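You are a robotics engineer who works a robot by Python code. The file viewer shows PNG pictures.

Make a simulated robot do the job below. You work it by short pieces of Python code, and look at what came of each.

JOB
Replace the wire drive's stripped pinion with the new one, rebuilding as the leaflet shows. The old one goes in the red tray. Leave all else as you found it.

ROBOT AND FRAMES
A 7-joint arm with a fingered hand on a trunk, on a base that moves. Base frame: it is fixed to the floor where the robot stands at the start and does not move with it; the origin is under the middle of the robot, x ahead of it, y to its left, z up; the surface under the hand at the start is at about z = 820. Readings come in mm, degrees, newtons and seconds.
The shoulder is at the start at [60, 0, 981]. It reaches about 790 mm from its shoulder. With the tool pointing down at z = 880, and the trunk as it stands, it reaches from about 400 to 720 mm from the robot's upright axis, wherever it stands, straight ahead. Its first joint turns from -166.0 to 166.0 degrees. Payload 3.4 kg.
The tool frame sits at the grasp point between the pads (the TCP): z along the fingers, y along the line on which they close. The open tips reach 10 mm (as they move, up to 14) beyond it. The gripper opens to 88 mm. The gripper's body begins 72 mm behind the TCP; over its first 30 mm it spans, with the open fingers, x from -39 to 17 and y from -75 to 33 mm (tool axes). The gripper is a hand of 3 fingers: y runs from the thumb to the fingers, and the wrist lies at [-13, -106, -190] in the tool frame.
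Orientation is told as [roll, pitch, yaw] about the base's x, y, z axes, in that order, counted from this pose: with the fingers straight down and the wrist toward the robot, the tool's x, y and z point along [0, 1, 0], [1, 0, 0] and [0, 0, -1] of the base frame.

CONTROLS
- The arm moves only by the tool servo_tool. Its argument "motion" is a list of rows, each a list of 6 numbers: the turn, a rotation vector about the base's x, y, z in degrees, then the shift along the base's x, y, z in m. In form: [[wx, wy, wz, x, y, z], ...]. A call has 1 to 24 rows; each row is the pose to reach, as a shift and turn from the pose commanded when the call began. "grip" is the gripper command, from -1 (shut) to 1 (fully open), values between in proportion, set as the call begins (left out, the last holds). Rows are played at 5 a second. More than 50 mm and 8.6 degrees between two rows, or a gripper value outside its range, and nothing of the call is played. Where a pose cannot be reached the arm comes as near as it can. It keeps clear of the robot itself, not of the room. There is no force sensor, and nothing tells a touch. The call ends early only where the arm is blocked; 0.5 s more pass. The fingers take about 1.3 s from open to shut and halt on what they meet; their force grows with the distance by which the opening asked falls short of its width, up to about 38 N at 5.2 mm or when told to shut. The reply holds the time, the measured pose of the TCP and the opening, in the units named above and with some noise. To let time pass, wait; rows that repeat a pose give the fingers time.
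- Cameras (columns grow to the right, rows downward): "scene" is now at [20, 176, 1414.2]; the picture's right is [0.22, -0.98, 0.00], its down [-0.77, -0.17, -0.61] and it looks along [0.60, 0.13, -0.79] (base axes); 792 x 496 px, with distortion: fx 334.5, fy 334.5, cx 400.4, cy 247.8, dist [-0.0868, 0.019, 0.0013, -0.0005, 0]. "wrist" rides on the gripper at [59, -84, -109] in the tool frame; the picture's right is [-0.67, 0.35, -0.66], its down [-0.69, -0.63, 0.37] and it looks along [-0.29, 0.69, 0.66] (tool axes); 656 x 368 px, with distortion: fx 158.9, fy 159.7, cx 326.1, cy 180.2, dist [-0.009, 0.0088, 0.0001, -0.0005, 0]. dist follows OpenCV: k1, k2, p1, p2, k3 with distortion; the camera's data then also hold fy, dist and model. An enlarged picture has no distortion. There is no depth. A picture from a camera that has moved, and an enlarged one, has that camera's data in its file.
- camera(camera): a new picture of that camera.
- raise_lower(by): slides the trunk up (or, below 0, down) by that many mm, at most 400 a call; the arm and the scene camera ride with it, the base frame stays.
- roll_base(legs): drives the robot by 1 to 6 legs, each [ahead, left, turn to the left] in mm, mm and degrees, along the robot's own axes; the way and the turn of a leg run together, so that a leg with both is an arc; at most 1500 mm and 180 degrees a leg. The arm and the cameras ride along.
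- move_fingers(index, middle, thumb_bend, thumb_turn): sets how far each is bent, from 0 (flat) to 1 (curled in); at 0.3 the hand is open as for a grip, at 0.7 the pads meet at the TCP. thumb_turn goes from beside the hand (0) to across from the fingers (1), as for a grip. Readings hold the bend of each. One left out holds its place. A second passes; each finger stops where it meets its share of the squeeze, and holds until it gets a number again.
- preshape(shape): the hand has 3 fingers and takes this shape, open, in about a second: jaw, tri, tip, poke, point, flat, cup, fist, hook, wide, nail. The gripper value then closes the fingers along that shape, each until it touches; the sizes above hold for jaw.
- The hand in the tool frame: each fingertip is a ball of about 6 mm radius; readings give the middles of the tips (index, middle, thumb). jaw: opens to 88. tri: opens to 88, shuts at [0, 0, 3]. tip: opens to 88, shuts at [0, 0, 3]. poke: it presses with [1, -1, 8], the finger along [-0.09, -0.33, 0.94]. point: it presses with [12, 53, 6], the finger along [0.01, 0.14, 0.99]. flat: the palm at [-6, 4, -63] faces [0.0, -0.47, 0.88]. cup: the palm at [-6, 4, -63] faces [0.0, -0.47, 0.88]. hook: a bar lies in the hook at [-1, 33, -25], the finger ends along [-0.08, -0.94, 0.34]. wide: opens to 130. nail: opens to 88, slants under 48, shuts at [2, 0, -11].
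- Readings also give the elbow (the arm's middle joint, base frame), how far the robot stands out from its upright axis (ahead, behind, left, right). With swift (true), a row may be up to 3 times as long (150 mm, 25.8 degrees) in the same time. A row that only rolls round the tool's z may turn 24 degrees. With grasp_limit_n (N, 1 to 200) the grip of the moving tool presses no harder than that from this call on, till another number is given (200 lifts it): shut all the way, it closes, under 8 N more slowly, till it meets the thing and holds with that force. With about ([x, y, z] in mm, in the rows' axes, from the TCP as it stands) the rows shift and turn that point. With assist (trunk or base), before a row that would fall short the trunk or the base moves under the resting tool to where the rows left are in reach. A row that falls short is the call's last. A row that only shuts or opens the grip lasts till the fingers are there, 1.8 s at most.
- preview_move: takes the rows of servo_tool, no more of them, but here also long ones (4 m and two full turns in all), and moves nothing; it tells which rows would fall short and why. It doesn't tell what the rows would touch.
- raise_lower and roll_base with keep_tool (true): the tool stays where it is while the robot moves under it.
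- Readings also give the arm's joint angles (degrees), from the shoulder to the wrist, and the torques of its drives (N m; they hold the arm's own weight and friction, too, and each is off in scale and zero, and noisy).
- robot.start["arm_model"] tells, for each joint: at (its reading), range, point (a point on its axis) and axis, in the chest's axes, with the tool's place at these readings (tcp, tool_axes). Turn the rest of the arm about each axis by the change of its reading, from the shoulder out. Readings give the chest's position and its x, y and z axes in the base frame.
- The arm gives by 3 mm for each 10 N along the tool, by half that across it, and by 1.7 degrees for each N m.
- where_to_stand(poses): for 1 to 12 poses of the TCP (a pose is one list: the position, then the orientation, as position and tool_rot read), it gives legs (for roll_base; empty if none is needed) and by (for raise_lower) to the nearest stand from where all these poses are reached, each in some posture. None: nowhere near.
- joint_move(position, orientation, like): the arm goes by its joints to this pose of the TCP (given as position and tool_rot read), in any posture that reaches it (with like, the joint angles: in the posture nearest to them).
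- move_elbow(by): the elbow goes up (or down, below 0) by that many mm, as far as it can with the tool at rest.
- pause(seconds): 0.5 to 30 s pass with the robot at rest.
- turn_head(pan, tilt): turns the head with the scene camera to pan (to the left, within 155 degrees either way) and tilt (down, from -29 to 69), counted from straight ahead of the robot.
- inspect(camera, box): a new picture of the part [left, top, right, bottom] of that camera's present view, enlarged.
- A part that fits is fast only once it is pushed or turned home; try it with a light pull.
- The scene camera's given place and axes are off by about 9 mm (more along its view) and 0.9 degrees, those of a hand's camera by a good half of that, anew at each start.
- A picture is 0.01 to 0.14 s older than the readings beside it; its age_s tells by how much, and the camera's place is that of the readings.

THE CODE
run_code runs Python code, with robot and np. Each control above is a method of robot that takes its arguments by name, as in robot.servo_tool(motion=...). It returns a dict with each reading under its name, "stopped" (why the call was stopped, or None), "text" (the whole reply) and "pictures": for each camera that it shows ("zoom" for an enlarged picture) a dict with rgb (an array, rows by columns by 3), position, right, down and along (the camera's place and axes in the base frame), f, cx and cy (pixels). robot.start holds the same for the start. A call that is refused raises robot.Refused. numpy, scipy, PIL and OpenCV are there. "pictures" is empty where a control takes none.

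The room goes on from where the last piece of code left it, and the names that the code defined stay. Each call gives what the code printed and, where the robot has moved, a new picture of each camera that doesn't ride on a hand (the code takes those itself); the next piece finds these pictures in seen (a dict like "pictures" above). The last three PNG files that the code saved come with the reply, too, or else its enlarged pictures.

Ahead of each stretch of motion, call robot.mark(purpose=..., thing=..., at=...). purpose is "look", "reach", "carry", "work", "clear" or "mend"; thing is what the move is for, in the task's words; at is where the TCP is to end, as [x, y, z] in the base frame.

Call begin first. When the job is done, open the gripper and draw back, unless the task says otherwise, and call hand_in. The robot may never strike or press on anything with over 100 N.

Request:
begin()

```text
The code runs in /workdir/runs/start0.
clock: 0.0
position: [444.6, -233.0, 1076.5]
tool_rot: [0.1, 0.0, 0.0]
width: 87.6
shape: jaw
bend: [0.3, 0.3, 0.3, 0.97]
fingertips: [[5.1, 49.2, 1.4], [-8.7, 50.0, 2.7], [0.1, -50.3, 1.9]]
joint angles: [31.0, 6.0, -11.3, 85.0, 28.2, 62.8, -49.0]
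joint torques: [0.16, -7.19, -0.12, -5.39, 0.33, -0.3, 0.11]
elbow: [111.1, -34.9, 1236.9]
trunk travel left (down, up): [-454.0, 136.0]
robot x, y, heading: [-1.0, -0.2, -0.1]
stands out: [509.0, 245.0, 250.0, 296.0]
chest position: [0.2, -0.8, 981.2]
chest axes: [[1.0, 0.0, 0.0004], [0.0, 1.0, -0.0002], [-0.0004, 0.0002, 1.0]]
head pan, tilt: [12.5, 52.4]
at 0 s; pictures: scene
```

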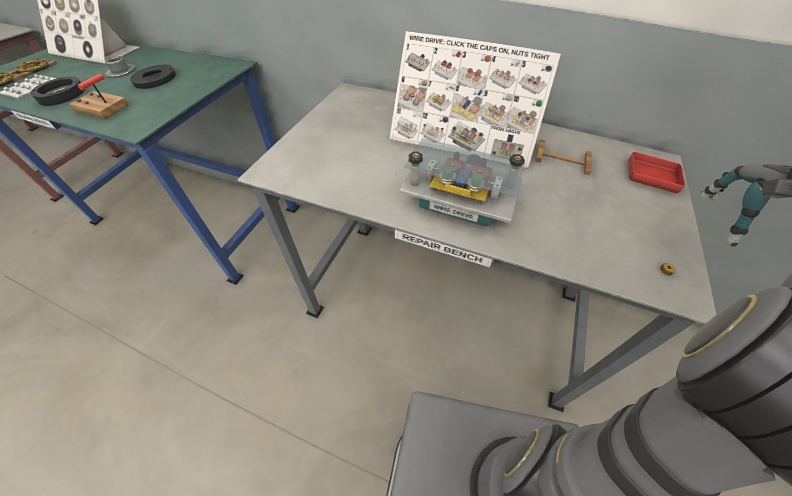

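```python
from PIL import Image
import cv2
def save(p,name): Image.fromarray(p['rgb']).save(name)
r=robot.inspect(camera='scene',box=[385,25,565,170]); z=r['pictures']['zoom']; print(z['rgb'].shape, {k:v for k,v in z.items() if k!='rgb'}); save(z,'a.png')
r=robot.inspect(camera='scene',box=[395,135,535,230]); z=r['pictures']['zoom']; save(z,'b.png')
print(robot.start.keys()); print(robot.start['arm_model'])
```

```text
(498, 792, 3) {'position': array([  20. ,  176. , 1414.2]), 'right': array([ 2.159e-01, -9.764e-01,  3.000e-04]), 'down': array([-0.7728, -0.1711, -0.6111]), 'along': array([ 0.5967,  0.1317, -0.7916]), 'f': 1050.2, 'cx': 146.4, 'cy': 743.7, 'age_s': 0.039}
dict_keys(['stopped', 'text', 'clock', 'position', 'tool_rot', 'width', 'shape', 'bend', 'fingertips', 'joint angles', 'joint torques', 'elbow', 'trunk travel left (down, up)', 'robot x, y, heading', 'stands out', 'chest position', 'chest axes', 'head pan, tilt', 'pictures', 'arm_model'])
{'at': [30.96, 5.97, -11.27, 84.98, 28.2, 62.77, -49.05], 'range': [[-164.0, 164.0], [-84.0, 118.0], [-147.0, 147.0], [2.0, 147.0], [-164.0, 164.0], [-115.0, 115.0], [-172.0, 172.0]], 'point': [[60.4, -0.2, -153.2], [60.4, -0.2, 0.3], [67.4, -4.4, 78.0], [109.0, -37.1, 255.8], [183.5, -103.7, 288.5], [340.0, -245.5, 285.3], [382.1, -245.5, 229.4]], 'axis': [[-0.0004, 0.0002, -1.0], [0.5144, 0.8575, -0.0001], [0.0896, -0.0537, 0.9945], [0.6712, 0.741, -0.0205], [0.7408, -0.6715, -0.015], [0.6033, 0.6555, 0.4543], [0.6015, 0.0, -0.7989]], 'slides': [False, False, False, False, False, False, False], 'tcp': [445.8, -232.8, 95.5], 'tool_axes': [[0.0, 1.0, 0.0], [1.0, 0.0, -0.0004], [-0.0004, 0.0, -1.0]]}
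at 0 s; pictures: a.png, b.png
```

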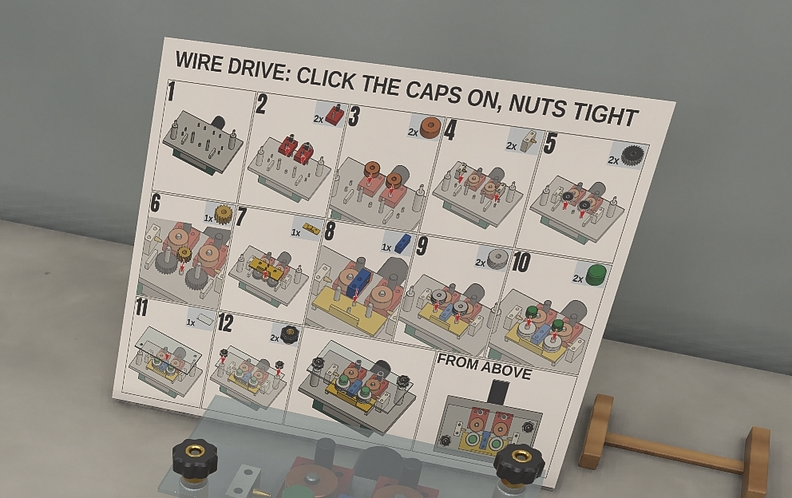

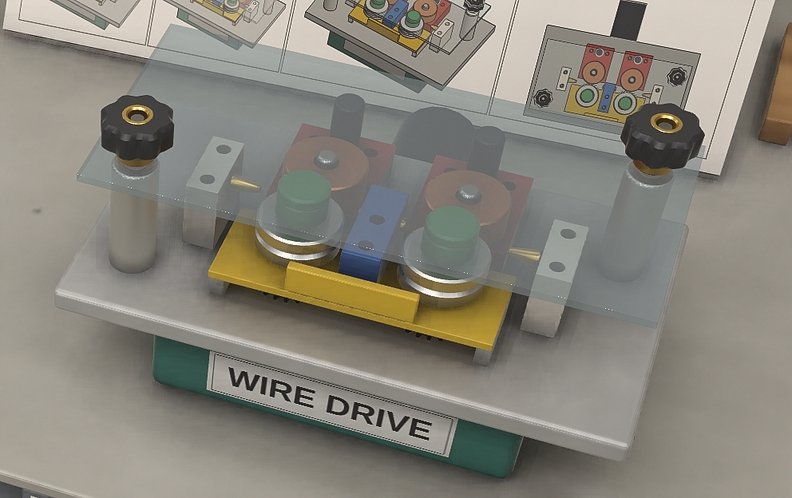

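```python
def zoom(box,name,cam='scene'):
    r=robot.inspect(camera=cam,box=[int(b) for b in box]); z=r['pictures']['zoom']; save(z,name); return z
z=zoom([395,38,475,88],'a.png');z=zoom([470,45,560,100],'b.png');z=zoom([392,72,480,122],'c.png')
```

```text
at 0 s; pictures: a.png, b.png, c.png
```

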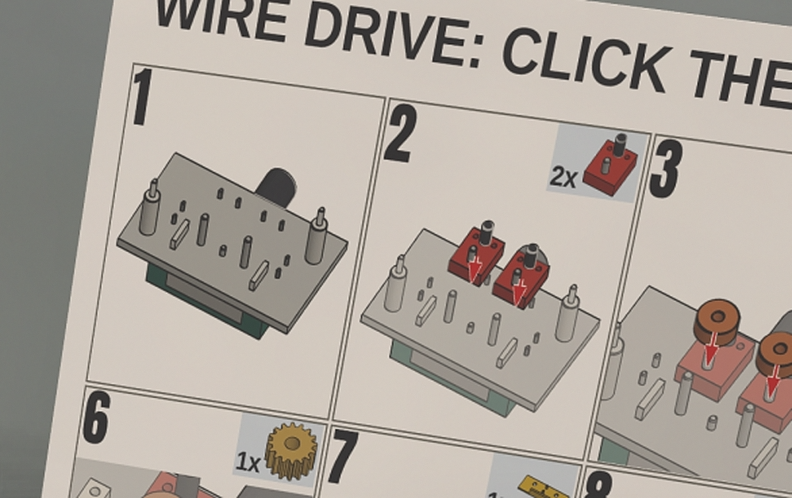

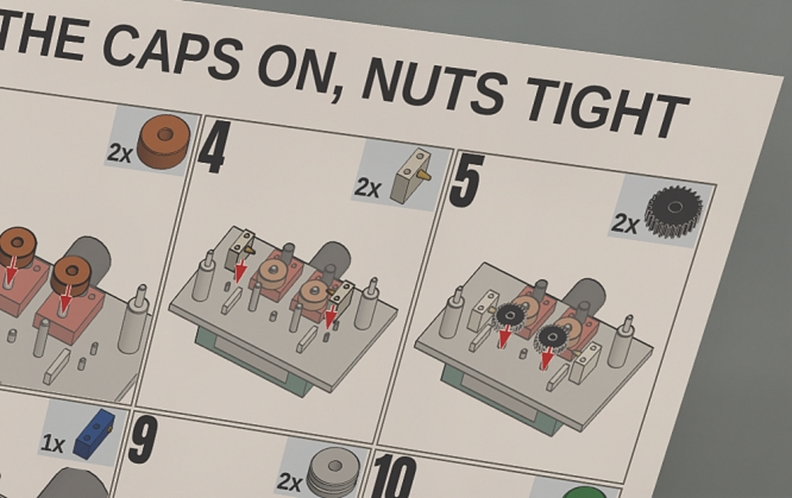

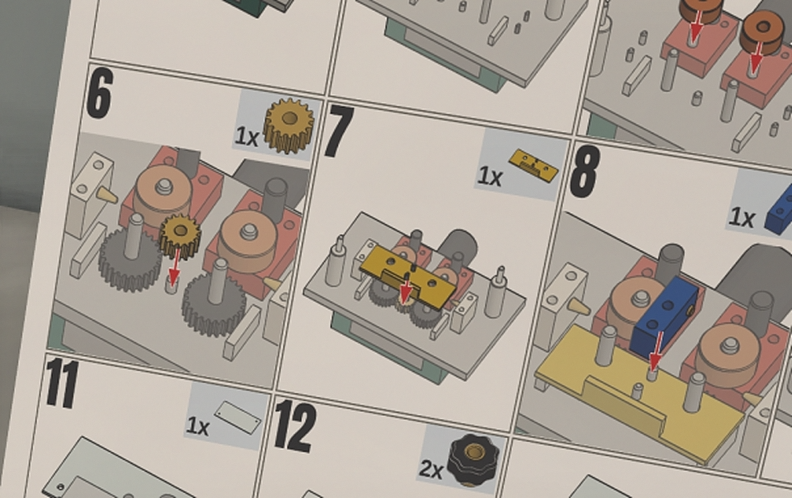

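```python
z=zoom([450,82,545,135],'a.png');z=zoom([390,105,480,155],'b.png');z=zoom([445,115,540,170],'c.png')
```

```text
at 0 s; pictures: a.png, b.png, c.png
```

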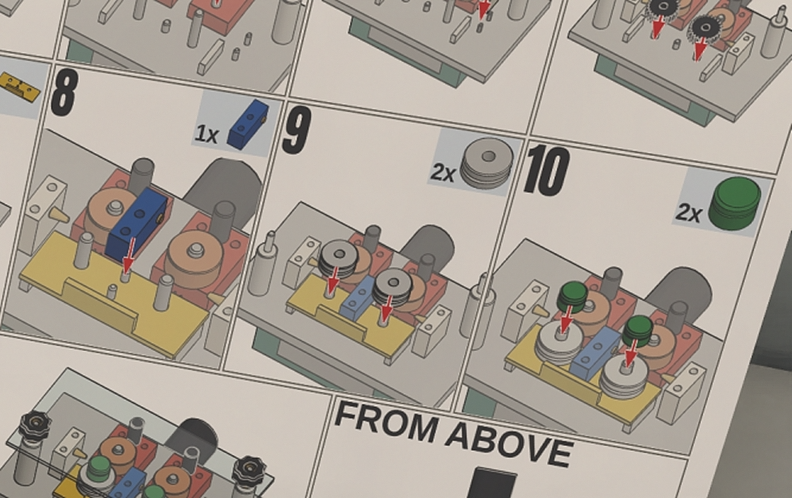

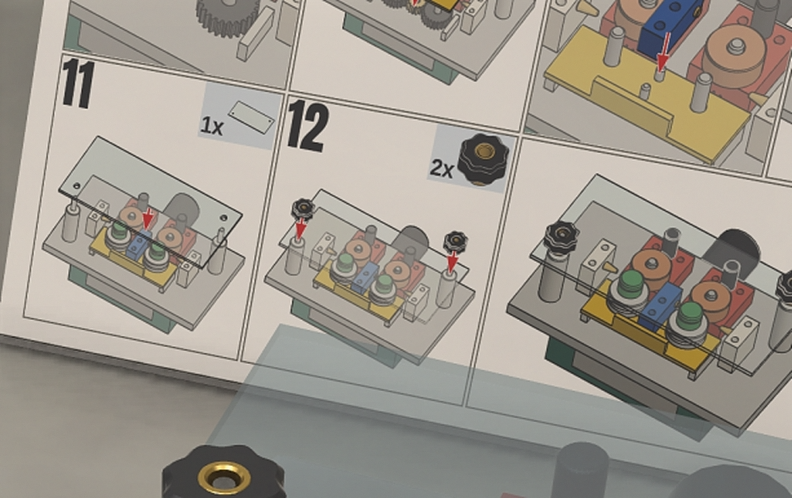

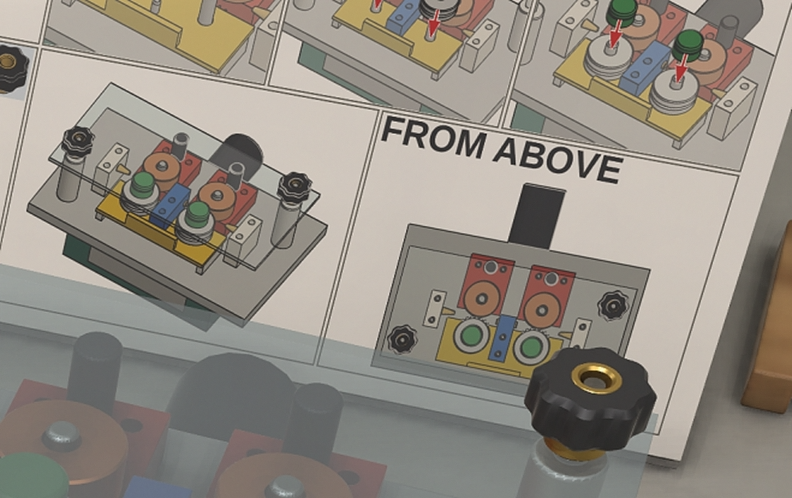

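```python
z=zoom([630,240,710,295],'a.png');z=zoom([520,120,700,215],'b.png')
r=robot.camera(camera='wrist'); save(r['pictures']['wrist'],'c.png'); print({k:v for k,v in r['pictures']['wrist'].items() if k!='rgb'})
```

```text
{'position': array([ 361.3, -172.7, 1186.1]), 'right': array([ 0.3472, -0.6699,  0.6563]), 'down': array([-0.6297, -0.6852, -0.3663]), 'along': array([ 0.695 , -0.286 , -0.6598]), 'f': 158.9, 'cx': 326.1, 'cy': 180.2, 'fy': 159.7, 'dist': array([-0.009 ,  0.0088,  0.0001, -0.0005,  0.    ]), 'model': 'radial', 'age_s': 0.05}
at 0 s; pictures: a.png, b.png, c.png
```

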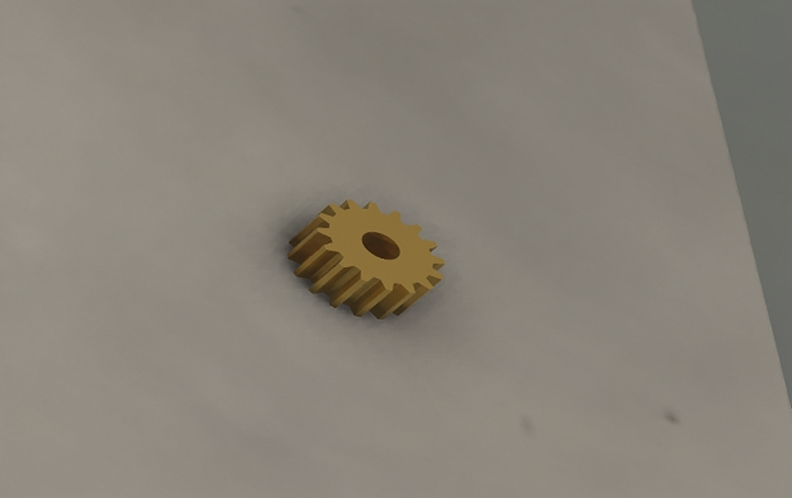

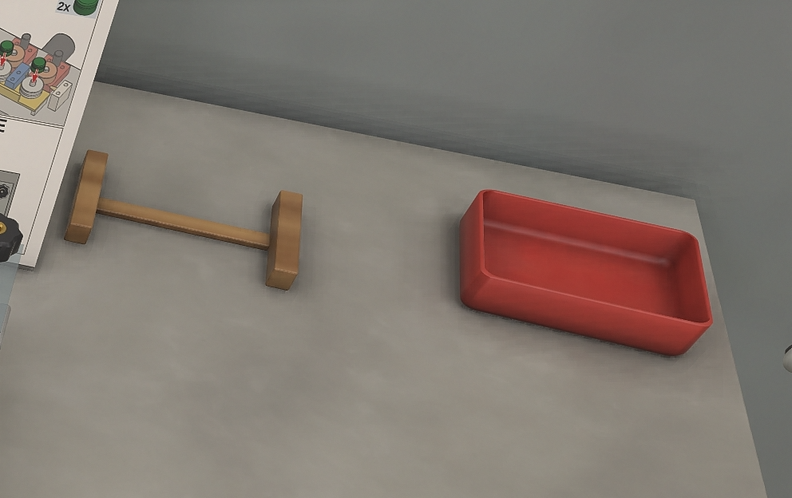

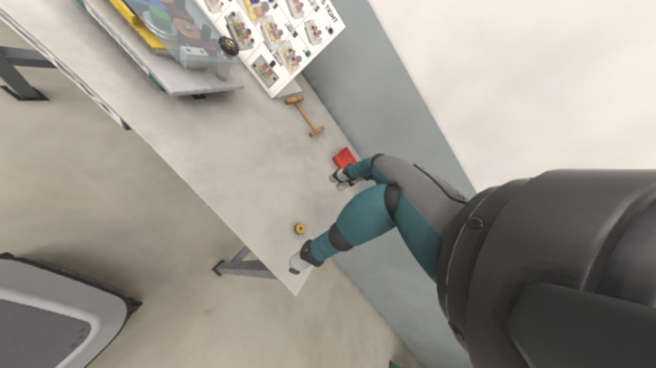

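```python
from scipy.spatial.transform import Rotation as Rot
from scipy.optimize import least_squares
np.set_printoptions(precision=2,suppress=True,linewidth=160)
def camR(p): return np.array([p['right'],p['down'],p['along']])
def ray(p,u,v):
    fx=p['f'];fy=p.get('fy',fx)
    if 'dist' in p:
        K=np.array([[fx,0,p['cx']],[0,fy,p['cy']],[0,0,1]])
        x,y=cv2.undistortPointsIter(np.array([[[u,v]]],float),K,np.array(p['dist'],float),None,None,(3,100,1e-9))[0,0]
    else: x,y=(u-p['cx'])/fx,(v-p['cy'])/fy
    d=camR(p).T@np.array([x,y,1.]); return np.array(p['position'],float),d/np.linalg.norm(d)
def onz(p,u,v,z):
    o,d=ray(p,u,v); return o+d*(z-o[2])/d[2]
def proj(p,X):
    X=np.atleast_2d(np.array(X,float)); c=(X-p['position'])@camR(p).T
    fx=p['f'];fy=p.get('fy',fx)
    K=np.array([[fx,0,p['cx']],[0,fy,p['cy']],[0,0,1]])
    uv,_=cv2.projectPoints(c,np.zeros(3),np.zeros(3),K,np.array(p.get('dist',np.zeros(5)),float))
    return uv[:,0]
def tri(obs):
    A=np.zeros((3,3));b=np.zeros(3)
    for p,u,v in obs:
        o,d=ray(p,u,v);M=np.eye(3)-np.outer(d,d);A+=M;b+=M@o
    X=np.linalg.solve(A,b)
    return X,[np.linalg.norm(np.cross(X-ray(p,u,v)[0],ray(p,u,v)[1])) for p,u,v in obs]
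S0=robot.camera(camera='scene')['pictures']['scene']
print({k:v for k,v in S0.items() if k!='rgb'})
for n,(u,v) in dict(tFL=(240,180),tFR=(716,324),tBR=(680,155),tBL=(344,83),pin=(667,269),tray=(655,175),restL=(540,152),restR=(589,164),leafL=(391,141),leafR=(530,168)).items(): print(n,onz(S0,u,v,820))
D0=zoom([395,135,535,230],'a.png')
W0=robot.camera(camera='wrist')['pictures']['wrist']
Wz=zoom([90,0,270,110],'b.png','wrist')
print({k:v for k,v in Wz.items() if k!='rgb'})
```

```text
{'position': array([  20. ,  176. , 1414.2]), 'right': array([ 0.22, -0.98,  0.  ]), 'down': array([-0.77, -0.17, -0.61]), 'along': array([ 0.6 ,  0.13, -0.79]), 'f': 334.5, 'cx': 400.4, 'cy': 247.8, 'fy': 334.5, 'dist': array([-0.09,  0.02,  0.  , -0.  ,  0.  ]), 'model': 'radial', 'age_s': 0.039}
tFL [602.29 753.86 820.  ]
tFR [ 416.67 -395.21  820.  ]
tBR [1013.85 -496.18  820.  ]
tBL [1189.07  651.97  820.  ]
pin [ 539.8 -325.3  820. ]
tray [ 886.68 -384.81  820.  ]
restL [909.05 -52.48 820.  ]
restR [ 887.27 -193.72  820.  ]
leafL [859.43 390.44 820.  ]
leafR [824.41 -20.29 820.  ]
{'position': array([ 361.3, -172.7, 1186.1]), 'right': array([ 0.35, -0.67,  0.66]), 'down': array([-0.63, -0.69, -0.37]), 'along': array([ 0.69, -0.29, -0.66]), 'f': 536.5, 'cx': 810.0, 'cy': 602.7, 'age_s': 0.05}
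at 0 s; pictures: a.png, b.png
```

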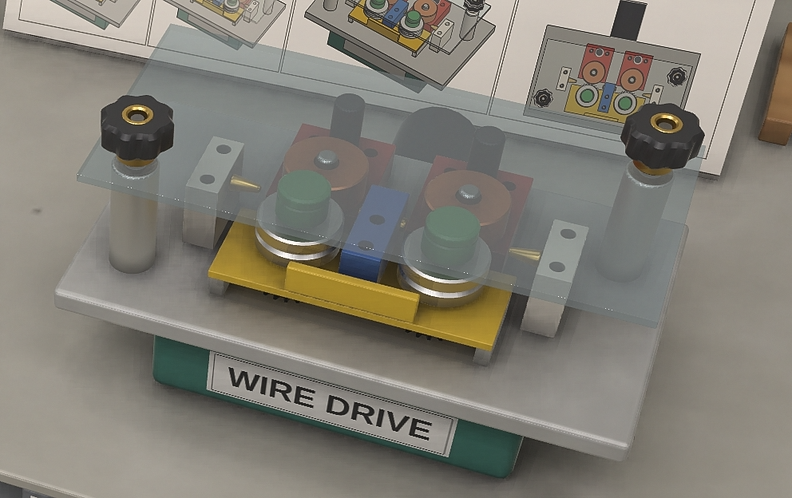

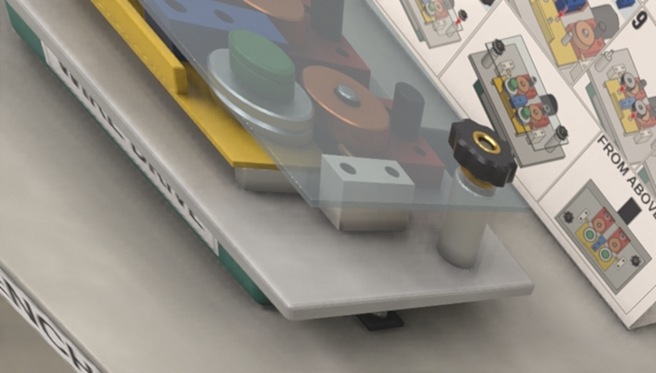

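```python
pairs=dict(knobR=((665,123),(486,141)),plFR=((630,449),(287,306)),plBR=((688,226),(533,284)),wh1=((557,266),(348,168)),wh2=((568,233),(391,171)),capR=((452,224),(261,52)),opinR=((469,192),(347,93)),covFR=((657,324),(316,206)),yelFR=((499,346),(233,163)))
for n,(a,b) in pairs.items(): print(n,*tri([(D0,*a),(Wz,*b)]))
P0=zoom([630,240,710,295],'a.png')
Wp=zoom([250,195,360,257],'b.png','wrist')
Wr=zoom([260,80,400,180],'c.png','wrist')
```

```text
knobR [682.12  49.64 951.02] [np.float64(2.9813578454008303), np.float64(2.9813578454007907)]
plFR [563.1   42.02 867.95] [np.float64(2.298768671031752), np.float64(2.298768671031904)]
plBR [719.89  16.11 867.71] [np.float64(2.734872924081152), np.float64(2.7348729240810252)]
wh1 [634.68  83.71 902.6 ] [np.float64(2.472493123537082), np.float64(2.472493123537392)]
wh2 [657.92  79.73 902.95] [np.float64(2.491090943080749), np.float64(2.4910909430806063)]
capR [633.28 133.07 918.96] [np.float64(2.625732680485726), np.float64(2.62573268048562)]
opinR [674.37 125.92 905.59] [np.float64(2.8628262761522745), np.float64(2.862826276152337)]
covFR [579.91  45.96 925.  ] [np.float64(1.907071913159359), np.float64(1.9070719131592462)]
yelFR [592.93 104.03 888.15] [np.float64(2.127108208610269), np.float64(2.1271082086102022)]
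at 0 s; pictures: a.png, b.png, c.png
```

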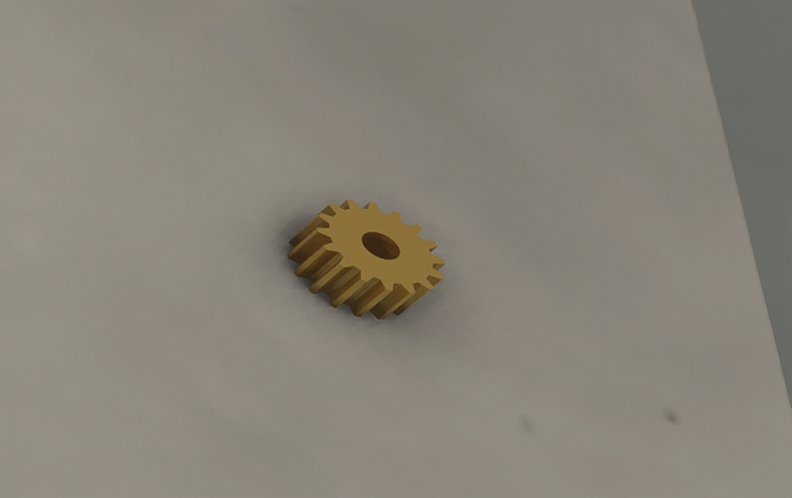

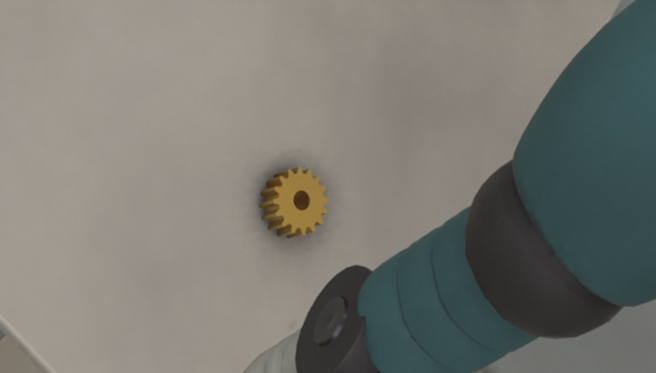

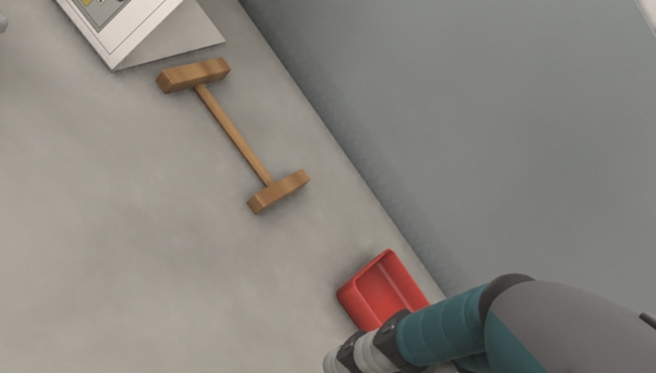

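```python
for n,uv in dict(FL=(78,176),BL=(167,25),BR=(706,145),FR=(657,324)).items(): print('cover',n,onz(D0,*uv,925))
for n,uv in dict(FL=(56,291),FR=(630,449),BR=(688,226)).items(): print('plate',n,onz(D0,*uv,868))
print('knobs',onz(D0,137,115,951),onz(D0,665,123,951), 'dia',np.linalg.norm(onz(D0,101,120,948)-onz(D0,174,126,948)))
print('pinion',tri([(P0,381,245),(Wp,301,200)]))
R0=zoom([520,120,700,215],'a.png')
for n,(a,b) in dict(r1=((66,225),(157,74)),r2=((108,152),(230,68)),r3=((271,272),(249,200)),r4=((303,194),(309,177)),t1=((484,276),(339,292)),t2=((484,192),(391,250))).items(): print(n,*tri([(R0,*a),(Wr,*b)]))
AM=robot.start['arm_model']
def fk(q):
    R=np.eye(3);t=np.zeros(3)
    pts=[]
    for i in range(7):
        ax=np.array(AM['axis'][i]);p=np.array(AM['point'][i])
        Ri=Rot.from_rotvec(ax/np.linalg.norm(ax)*np.radians(q[i]-AM['at'][i])).as_matrix()
        pts.append(R@p+t)
        t=R@(p-Ri@p)+t;R=R@Ri
    return R@np.array(AM['tcp'])+t, R@np.array(AM['tool_axes']).T, pts
RT0=np.array([[0,1,0],[1,0,0],[0,0,-1.]]).T
def Rtool(rpy): return Rot.from_euler('xyz',rpy,degrees=True).as_matrix()@RT0
print(fk(AM['at']))
print(robot.where_to_stand(poses=[[682,50,945,0,0,-9],[650,300,945,0,0,-9],[898,-123,850,0,0,-9],[535,-320,830,0,0,-9],[850,-340,880,0,0,-20]])['text'])
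```

```text
cover FL [618.26 299.26 925.  ]
cover BL [739.7  280.81 925.  ]
cover BR [701.48  24.92 925.  ]
cover FR [577.07  45.98 925.  ]
plate FL [603.76 306.17 868.  ]
plate FR [559.94  41.78 868.  ]
plate BR [715.12  16.55 868.  ]
knobs [632.68 276.16 951.  ] [676.98  50.25 951.  ] dia 32.19972420982406
pinion (array([ 550.85, -335.81,  815.34]), [np.float64(0.6079817853251114), np.float64(0.607981785325027)])
r1 [882.77 -38.99 817.74] [np.float64(1.5819623461257697), np.float64(1.581962346125912)]
r2 [973.02 -70.94 826.89] [np.float64(3.7210324163612922), np.float64(3.7210324163614503)]
r3 [ 861.28 -180.65  814.94] [np.float64(0.591927322632091), np.float64(0.5919273226321171)]
r4 [ 944.45 -207.76  830.24] [np.float64(3.8216001362373255), np.float64(3.821600136237607)]
t1 [ 848.75 -306.67  836.55] [np.float64(4.730394385809602), np.float64(4.730394385809744)]
t2 [ 962.83 -332.21  838.39] [np.float64(3.8908338706012273), np.float64(3.8908338706012455)]
(array([ 445.8, -232.8,   95.5]), array([[ 0.,  1., -0.],
       [ 1.,  0.,  0.],
       [ 0., -0., -1.]]), [array([  60.4,   -0.2, -153.2]), array([60.4, -0.2,  0.3]), array([67.4, -4.4, 78. ]), array([109. , -37.1, 255.8]), array([ 183.5, -103.7,  288.5]), array([ 340. , -245.5,  285.3]), array([ 382.1, -245.5,  229.4])])
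legs: [[300.0, -75.0, 0.0]]
by: 100.0
at 0 s; pictures: scene, a.png
```

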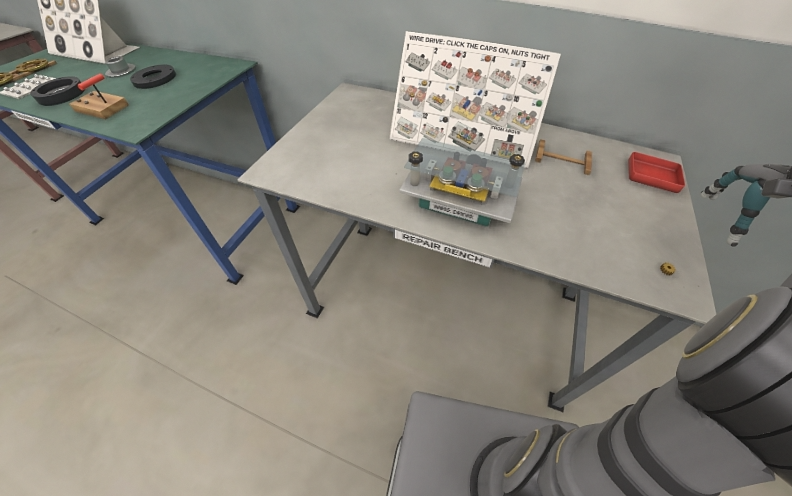

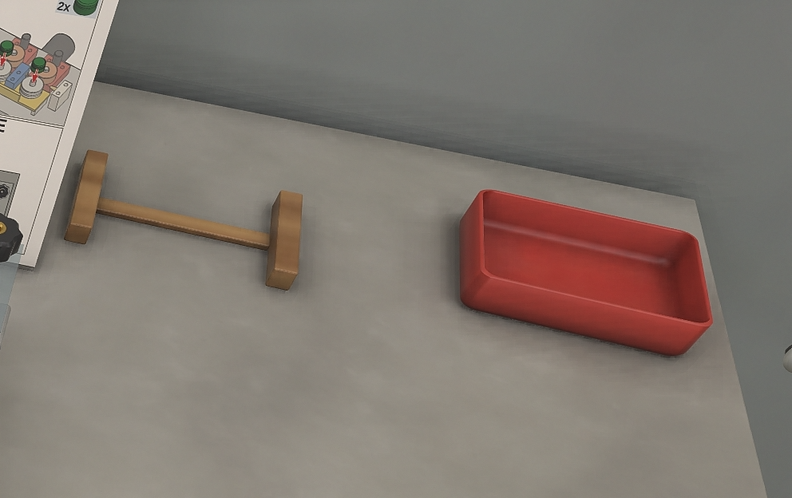

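```python
lo=np.array(AM['range'])[:,0];hi=np.array(AM['range'])[:,1]
def ik(p,R,q0,w=0.02):
    def res(q):
        t,Rq,_=fk(q); return np.r_[t-p,200*Rot.from_matrix(Rq@R.T).as_rotvec(),w*(q-q0)]
    s=least_squares(res,np.clip(q0,lo+3.1,hi-3.1),bounds=(lo+3,hi-3),max_nfev=40)
    return s.x,np.linalg.norm(s.fun[:6])
def yawrange(p):
    az=np.degrees(np.arctan2(p[1],p[0]-60))
    q0,e=ik(p,Rtool([0,0,az]),np.array([-az,10,0,90,0,50,-90.+90]),0.005)
    if e>2: return None
    out=[]
    for s in(-1,1):
        q=q0.copy();y=az
        while abs(y-az)<200:
            q2,e=ik(p,Rtool([0,0,y+s*15]),q)
            if e>2:break
            q=q2;y+=s*15
        out.append(round(y))
    return out
for (a,b) in [(215,110),(240,60),(200,60)]:
  for h in (981,1050,1110):
    o=[]
    for n,P in dict(kL=(580,374,940),kR=(660,158,940),tab=(565,275,890),pin=(600,275,870),rest=(922,-29,830),np_=(597,-243,812)).items():
        o.append((n,yawrange(np.array([P[0]-a,P[1]-b,P[2]-h]))))
    print(a,b,h,o)
print(onz(S0,412,392,300),onz(S0,412,392,350))
r=robot.camera(camera='scene');print(r['text'])
z=zoom([690,150,792,255],'a.png')
```

```text
215 110 981 [('kL', [-109, 191]), ('kR', [-158, 172]), ('tab', [-165, 240]), ('pin', [-168, 222]), ('rest', [-42, 3]), ('np_', [-198, 87])]
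215 110 1050 [('kL', [-139, 236]), ('kR', [-188, 202]), ('tab', None), ('pin', [-183, 237]), ('rest', [-42, 3]), ('np_', [-198, 87])]
215 110 1110 [('kL', [-154, 236]), ('kR', [-188, 217]), ('tab', None), ('pin', [-183, 237]), ('rest', [-42, 3]), ('np_', [-198, 87])]
240 60 981 [('kL', [-102, 183]), ('kR', [-150, 195]), ('tab', [-156, 249]), ('pin', [-159, 231]), ('rest', [-68, 37]), ('np_', [-226, 149])]
240 60 1050 [('kL', [-132, 228]), ('kR', [-180, 210]), ('tab', None), ('pin', [-174, 246]), ('rest', [-68, 37]), ('np_', [-241, 149])]
240 60 1110 [('kL', [-132, 243]), ('kR', [-195, 225]), ('tab', None), ('pin', [-174, 246]), ('rest', [-68, 37]), ('np_', [-241, 149])]
200 60 981 [('kL', [-91, 179]), ('kR', [-136, 164]), ('tab', [-160, 230]), ('pin', [-148, 227]), ('rest', [-38, 7]), ('np_', [-207, 138])]
200 60 1050 [('kL', [-106, 194]), ('kR', [-166, 194]), ('tab', [-175, 245]), ('pin', [-163, 227]), ('rest', [-38, 7]), ('np_', [-222, 138])]
200 60 1110 [('kL', [-136, 224]), ('kR', [-181, 209]), ('tab', [-175, 245]), ('pin', [-163, 242]), ('rest', [-23, 7]), ('np_', [-222, 138])]
[300.25 199.57 300.  ] [287.67 198.51 350.  ]
taken
at 0 s; pictures: a.png
```

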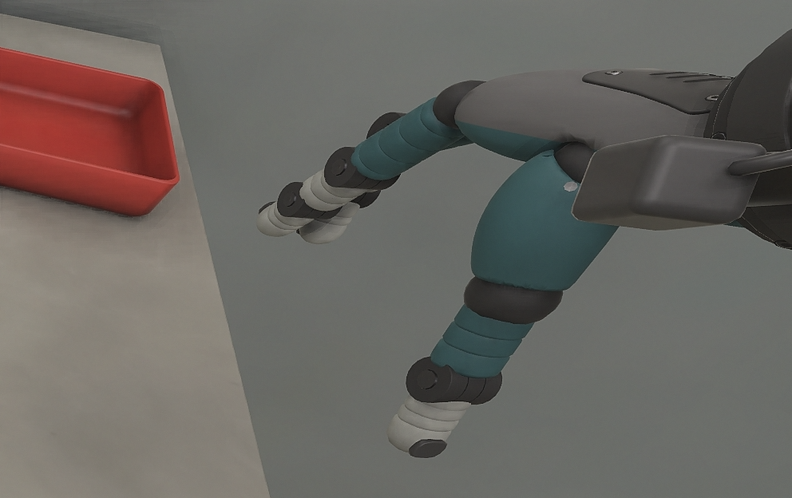

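```python
robot.mark(purpose='reach',thing='wire drive',at=[645,-270,1076])
r=robot.roll_base(legs=[[240,51,-9.2]]); print(r['text'])
LOG=[r]
```

```text
clock: 1.9
position: [644.1, -265.2, 1076.5]
tool_rot: [0.0, -0.1, -9.1]
width: 87.7
shape: jaw
bend: [0.3, 0.3, 0.3, 0.97]
fingertips: [[5.1, 49.2, 1.4], [-8.7, 50.0, 2.7], [0.1, -50.3, 1.9]]
joint angles: [30.9, 5.9, -11.3, 85.0, 28.2, 62.7, -49.0]
joint torques: [0.2, -7.41, -0.09, -5.18, 0.35, -0.37, 0.08]
elbow: [344.2, -21.8, 1236.6]
trunk travel left (down, up): [-454.0, 136.0]
robot x, y, heading: [242.4, 34.1, -9.3]
stands out: [508.0, 280.0, 268.0, 295.0]
chest position: [242.0, 33.6, 982.1]
chest axes: [[0.9872, -0.1592, 0.0008], [0.1592, 0.9872, -0.0002], [-0.0008, 0.0003, 1.0]]
head pan, tilt: [12.5, 52.4]
at 2 s; pictures: scene
```

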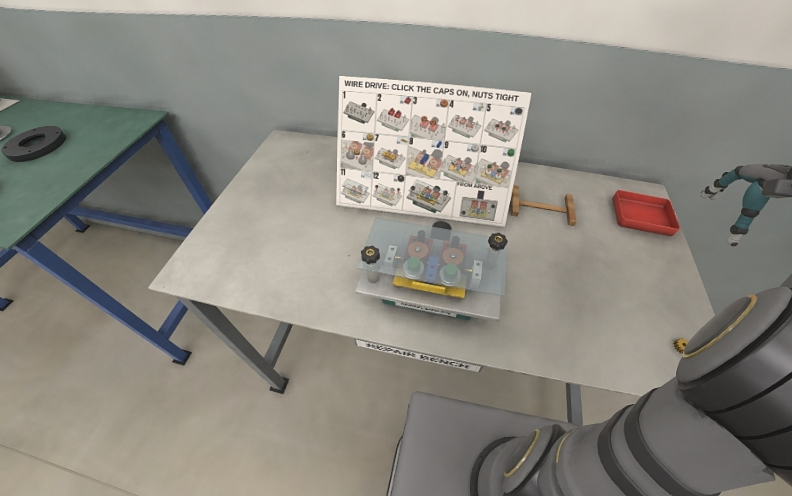

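```python
S1=seen['scene']
D1=zoom([350,215,520,322],'a.png'); R1=zoom([495,160,695,260],'b.png'); L1=zoom([400,172,520,232],'c.png')
print({k:v for k,v in D1.items() if k!='rgb'})
W1=robot.camera(camera='wrist')['pictures']['wrist']
```

```text
{'position': array([ 290.5,  204.3, 1414.2]), 'right': array([ 0.06, -1.  ,  0.  ]), 'down': array([-0.79, -0.05, -0.61]), 'along': array([ 0.61,  0.04, -0.79]), 'f': 1536.0, 'cx': 233.3, 'cy': 152.6, 'age_s': 0.03}
at 2 s; pictures: a.png, b.png, c.png
```

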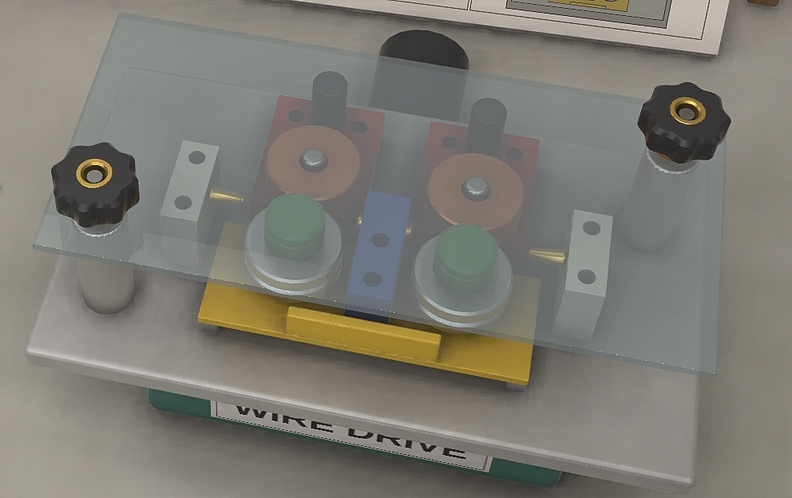

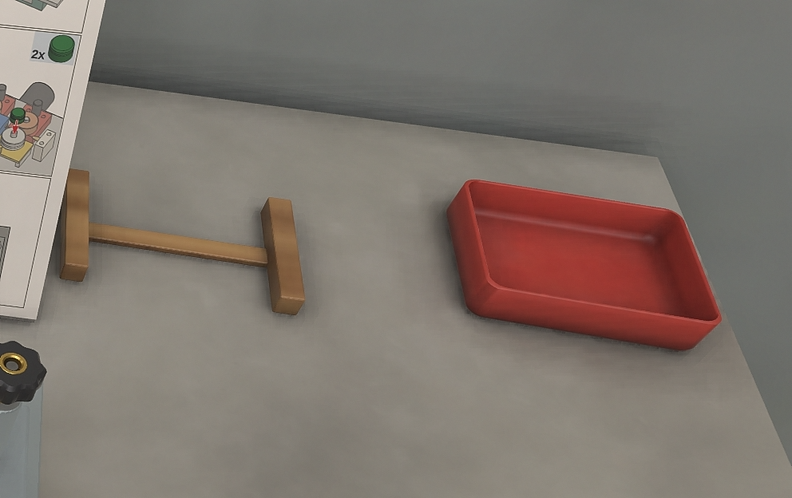

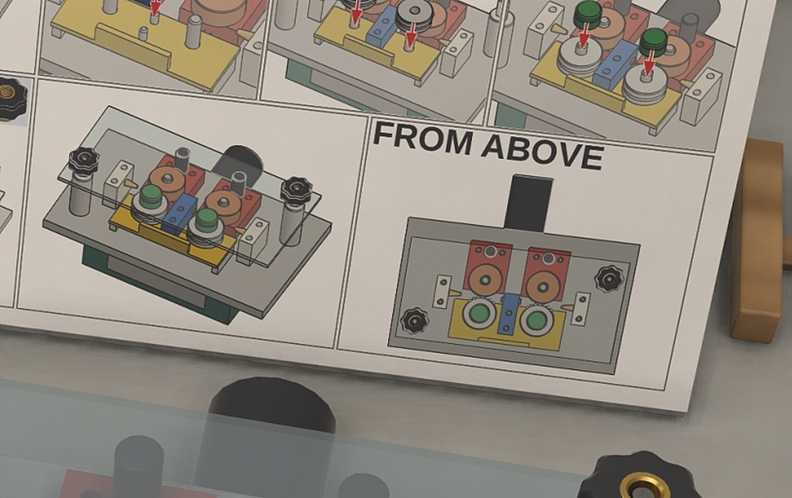

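```python
W1z=zoom([220,0,400,101],'a.png','wrist')
OBS=[]  # (name,pic,cam,u,v,sigma)
def add(pic,cam,d,s=1.0):
    for n,(u,v) in d.items(): OBS.append((n,pic,cam,u,v,s))
add(D0,'s',dict(knobR=(665,123),knobL=(137,115),wh1=(557,266),wh2=(568,233),wl1=(207,179),wl2=(223,149),capR=(452,224),capL=(305,186),opinR=(469,192),opinL=(327,157),covFR=(657,324),covFL=(78,176),covBL=(167,25),yelFR=(499,346),yelFL=(208,268),bl1=(365,246),bl2=(377,219)))
add(Wz,'w',dict(knobR=(486,141),wh1=(348,168),wh2=(391,171),capR=(261,52),opinR=(347,93),covFR=(316,206),yelFR=(233,163)))
add(D1,'s',dict(knobR=(687,111),knobL=(93,173),wh1=(586,276),wh2=(591,228),wl1=(182,202),wl2=(197,157),capR=(466,250),capL=(295,219),opinR=(477,187),opinL=(314,158),covFR=(717,373),covFL=(33,246),covBL=(118,14),yelFR=(529,381),yelFL=(197,318),bl1=(372,279),bl2=(380,240)))
add(P0,'s',dict(newp=(381,245)));add(Wp,'w',dict(newp=(301,200)))
add(R0,'s',dict(r1=(66,225),r3=(271,272),r4=(303,194),r5=(298,275),tBR=(694,199)),2)
add(R1,'s',dict(r1=(62,264),r3=(277,296),r4=(290,199),r5=(304,299),tBR=(658,156)),2)
CAL=dict(s=np.zeros(6),w=np.zeros(6))
def cor(p,cam,c=None):
    c=CAL[cam] if c is None else c
    R=camR(p); U,_,Vt=np.linalg.svd(R);R=U@Vt
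    q=dict(p); q['position']=np.array(p['position'])+R.T@c[:3]
    R2=Rot.from_rotvec(np.radians(c[3:])).as_matrix()@R
    q['right'],q['down'],q['along']=R2; return q
PT={}
def bundle(verbose=True):
    names=sorted({o[0] for o in OBS if sum(1 for k in OBS if k[0]==o[0])>1})
    for n in names:
        if n not in PT: PT[n]=tri([(cor(o[1],o[2]),o[3],o[4]) for o in OBS if o[0]==n])[0]
    pics={};[pics.setdefault(id(o[1]),(o[1],o[2],[]))[2].append(o) for o in OBS if o[0] in names]
    def res(x):
        c=dict(s=x[:6],w=x[6:12]);P=x[12:].reshape(-1,3);out=[]
        for p,cam,os_ in pics.values():
            uv=proj(cor(p,cam,c[cam]),[P[names.index(o[0])] for o in os_])
            out.append(((uv-np.array([o[3:5] for o in os_]))/np.array([[o[5]] for o in os_])/1.5).ravel())
        out.append(x[:12]/np.array([5,5,7,.6,.6,.6,3,3,4,.35,.35,.35]))
        return np.concatenate(out)
    s=least_squares(res,np.r_[CAL['s'],CAL['w'],np.concatenate([PT[n] for n in names])],loss='soft_l1')
    CAL['s'],CAL['w']=s.x[:6],s.x[6:12]
    for n,P in zip(names,s.x[12:].reshape(-1,3)): PT[n]=P
    print('rms',np.sqrt(np.mean(s.fun**2))*1.5,CAL)
    if verbose:
        for n in names: print(n,PT[n],T(PT[n]))
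TH=-9.2
def T(P): return Rot.from_euler('z',-TH,degrees=True).apply(P)
def B(P): return Rot.from_euler('z',TH,degrees=True).apply(P)
bundle()
```

```text
rms 0.5534493005269825 {'s': array([ 1.98,  0.18, -0.32, -0.31, -0.07,  0.04]), 'w': array([-0.54, -0.67, -0.27,  0.07,  0.06,  0.05])}
bl1 [624.3  166.29 909.92] [589.69 263.97 909.92]
bl2 [642.08 163.14 911.39] [607.74 263.7  911.39]
capL [640.34 197.32 925.39] [600.56 297.16 925.39]
capR [631.21 130.81 923.26] [602.18 230.05 923.26]
covBL [739.68 277.38 931.24] [685.82 392.08 931.24]
covFL [617.42 296.47 931.59] [562.08 391.37 931.59]
covFR [577.64  43.87 930.19] [563.2  135.66 930.19]
knobL [637.07 274.3  953.42] [585.02 372.63 953.42]
knobR [679.13  47.86 955.49] [662.74 155.83 955.49]
newp [ 542.5  -327.63  831.22] [ 587.9  -236.68  831.22]
opinL [682.43 190.47 910.61] [643.2  297.13 910.61]
opinR [671.7  123.52 910.33] [643.31 229.32 910.33]
r1 [880.17 -40.53 825.3 ] [875.33 100.71 825.3 ]
r3 [ 863.44 -182.91  820.36] [881.58 -42.51 820.36]
r4 [ 952.72 -212.44  827.97] [974.43 -57.39 827.97]
r5 [ 858.6  -198.42  823.97] [879.28 -58.6  823.97]
tBR [1029.42 -509.07  816.61] [1097.57 -337.94  816.61]
wh1 [632.37  81.72 907.45] [611.17 181.78 907.45]
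wh2 [655.5   77.84 907.79] [634.63 181.64 907.79]
wl1 [660.06 243.61 905.98] [612.62 346.   905.98]
wl2 [683.56 239.43 906.13] [636.49 345.64 906.13]
yelFL [611.89 234.26 894.72] [566.56 329.07 894.72]
yelFR [592.72 103.51 891.42] [568.55 196.94 891.42]
at 2 s; pictures: a.png
```

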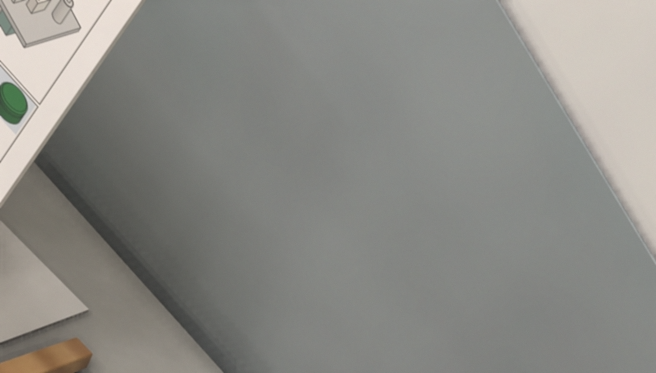

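```python
from scipy.spatial.transform import Slerp
RB=Rot.from_euler('z',TH,degrees=True)
def RotT(rpy):
    if np.isscalar(rpy): rpy=[0,0,rpy]
    return RB*Rot.from_euler('xyz',rpy,degrees=True)
CMD=dict(p=np.array([644.6,-265.8,1076.5]),R=Rot.from_euler('z',-9.15,degrees=True))
def meas(r): return T(r['position']),(RB.inv()*Rot.from_euler('xyz',r['tool_rot'],degrees=True)).as_euler('xyz',degrees=True)
def cmdT(): return T(CMD['p']),(RB.inv()*CMD['R']).as_euler('xyz',degrees=True)
def plan(wps,step=40,dang=8.2,start=None):
    # wps: (posT, rpyT or yaw, [step]) ; returns list of (p_base,R)
    p,R=(CMD['p'],CMD['R']) if start is None else start; out=[]
    for w in wps:
        p2=B(np.array(w[0],float));R2=RotT(w[1]); st=w[2] if len(w)>2 else step
        rv=(R2*R.inv()).as_rotvec();ang=np.degrees(np.linalg.norm(rv))
        n=max(1,int(np.ceil(np.linalg.norm(p2-p)/st-1e-6)),int(np.ceil(ang/dang-1e-6)))
        for i in range(1,n+1): out.append((p+(p2-p)*i/n,Rot.from_rotvec(rv*i/n)*R))
        p,R=p2,R2
    return out
def rows_of(ps):
    return [[*map(float,np.degrees((R*CMD['R'].inv()).as_rotvec())),*map(float,(p-CMD['p'])/1000)] for p,R in ps]
def show(r):
    p,e=meas(r);c,ce=cmdT()
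    print(f"t{r['clock']} pos {p} rpy {e} | d {p-c} | w {r['width']} q {r['joint angles']} stop {r['stopped']}")
def play(ps,grip=None,quiet=False,**kw):
    global last
    for i in range(0,len(ps),24):
        ch=ps[i:i+24];a=dict(motion=rows_of(ch),**kw)
        if grip is not None and i==0:a['grip']=grip
        r=robot.servo_tool(**a);last=r;LOG.append(r)
        if r['stopped']:
            print('STOPPED',r['text']);CMD['p']=np.array(r['position']);CMD['R']=Rot.from_euler('xyz',r['tool_rot'],degrees=True);raise RuntimeError('stopped')
        CMD['p'],CMD['R']=ch[-1]
    if not quiet: show(r)
    return r
def go(wps,grip=None,step=40,**kw): return play(plan(wps,step),grip,**kw)
def grip(g,**kw):
    r=play([(CMD['p'],CMD['R'])],g,**kw);print(' tips',r['fingertips'],'bend',r['bend']);return r
def gw(w,full=88.): return float(np.clip(2*w/full-1,-1,1))
def mark(pu,th,at): robot.mark(purpose=pu,thing=th,at=[float(round(x,1)) for x in B(np.array(at,float))])
def prev(wps):
    ps=[(B(np.array(w[0],float)),RotT(w[1])) for w in wps]
    print(robot.preview_move(motion=rows_of(ps))['text'])
def zat(cam,PTt,half,name=None):
    p=robot.camera(camera=cam)['pictures'][cam];H,W=p['rgb'].shape[:2]
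    u,v=proj(cor(p,cam[0]),B(np.array(PTt,float)))[0];hh=half*H/W
    u=np.clip(u,half,W-half);v=np.clip(v,hh,H-hh)
    return zoom([round(u-half),round(v-hh),round(u+half),round(v+hh)],name or 'tmp.jpg',cam)
kR=[662.7,155.8,950]
prev([([663,156,1000],-120),(kR,-120)]+[(kR,y) for y in range(-90,181,30)])
prev([([663,156,1000],-150),(kR,-150)])
```

```text
every row is in reach
fingertips at the last pose, as now bent (base frame): [[631.0, 50.0, 948.0], [632.0, 64.0, 947.0], [730.0, 39.0, 949.0]]
would fall short: row 1 (row 1: joint 6 at its end (1 is at the shoulder); short by 28.0 mm and 12.0 degrees; another posture of the arm reaches the last pose; with assist the robot looks for a place from which the rows are in reach)
fingertips at the last pose, as now bent (base frame): [[636.0, 25.0, 948.0], [630.0, 38.0, 947.0], [727.0, 65.0, 949.0]]
at 2 s; pictures: scene
```

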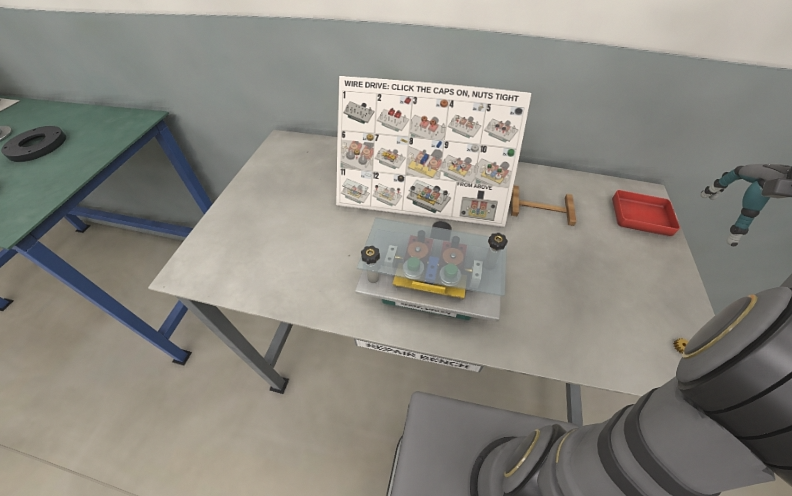

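```python
print(T(tri([(cor(S0,'s'),561,53),(cor(S1,'s'),531,92)])[0]),T(tri([(cor(S0,'s'),405,31),(cor(S1,'s'),339,76)])[0]))
mark('reach','right nut',[663,156,950])
r=go([([655,150,1030],-35)],grip=gw(56))
print(r['pictures'].keys(),r['fingertips'])
W2=robot.camera(camera='wrist')['pictures']['wrist'];save(W2,'a.png')
print(W2['position'],r['position'],(Rot.from_euler('xyz',r['tool_rot'],degrees=True).as_matrix()@RT0).T@(W2['position']-r['position']))
W2z=zat('wrist',[630,220,920],100,'b.png')
```

```text
[ 981.26  122.28 1078.38] [ 957.55  542.66 1077.55]
t4.1 pos [ 655.24  154.45 1028.3 ] rpy [ -0.1  -0.2 -34.9] | d [ 0.24  4.45 -1.7 ] | w 56.3 q [28.9, -16.2, 46.6, 111.2, -20.6, 58.7, 61.3] stop None
dict_keys([]) [[4.8, 33.8, 2.8], [-8.9, 34.1, 2.9], [-0.1, -34.8, 3.1]]
[ 652.3  148.2 1137.5] [671.5, 47.7, 1028.3] [  58.62  -83.35 -109.59]
at 4 s; pictures: scene, a.png, b.png
```

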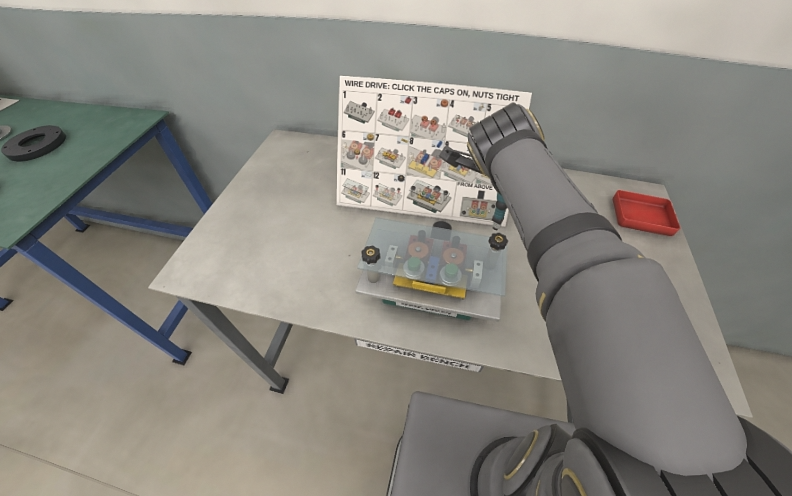

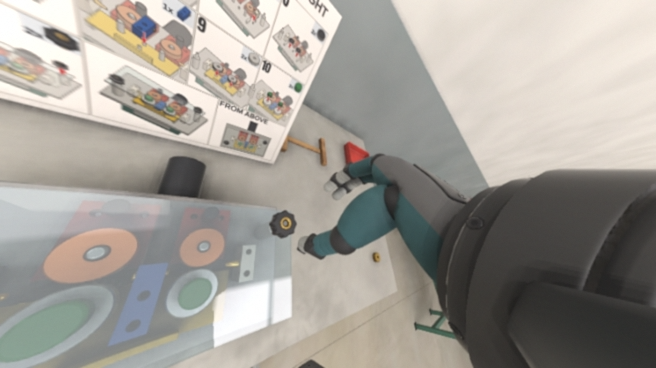

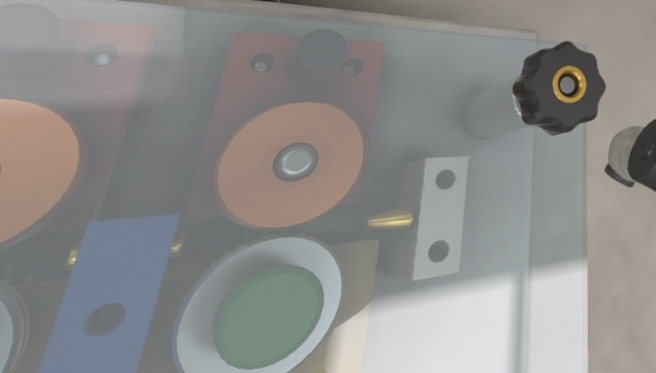

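```python
print(W2['position'],W2z['position'])
W2a=zoom([215,190,325,252],'a.png','wrist');W2b=zoom([200,240,310,330],'b.png','wrist');W2c=zoom([270,120,400,270],'c.png','wrist')
for p in (W2a,W2b,W2c):print(p['position'],p['age_s'],p['f'],camR(p)[0]*1000)
print(seen['scene']['position'],seen['scene']['along']*1000,S1['along']*1000)
```

```text
[ 652.3  148.2 1137.5] [ 652.3  148.2 1137.5]
[ 652.3  148.2 1137.5] 0.042 945.7 [-216.3 -722.4  656.8]
[ 652.3  148.2 1137.5] 0.042 661.3 [-216.3 -722.4  656.8]
[ 652.3  148.2 1137.5] 0.042 396.0 [-216.3 -722.4  656.8]
[ 290.7  205.2 1413.9] [ 610.2   34.6 -791.5] [ 610.4   35.  -791.3]
at 4 s; pictures: a.png, b.png, c.png
```

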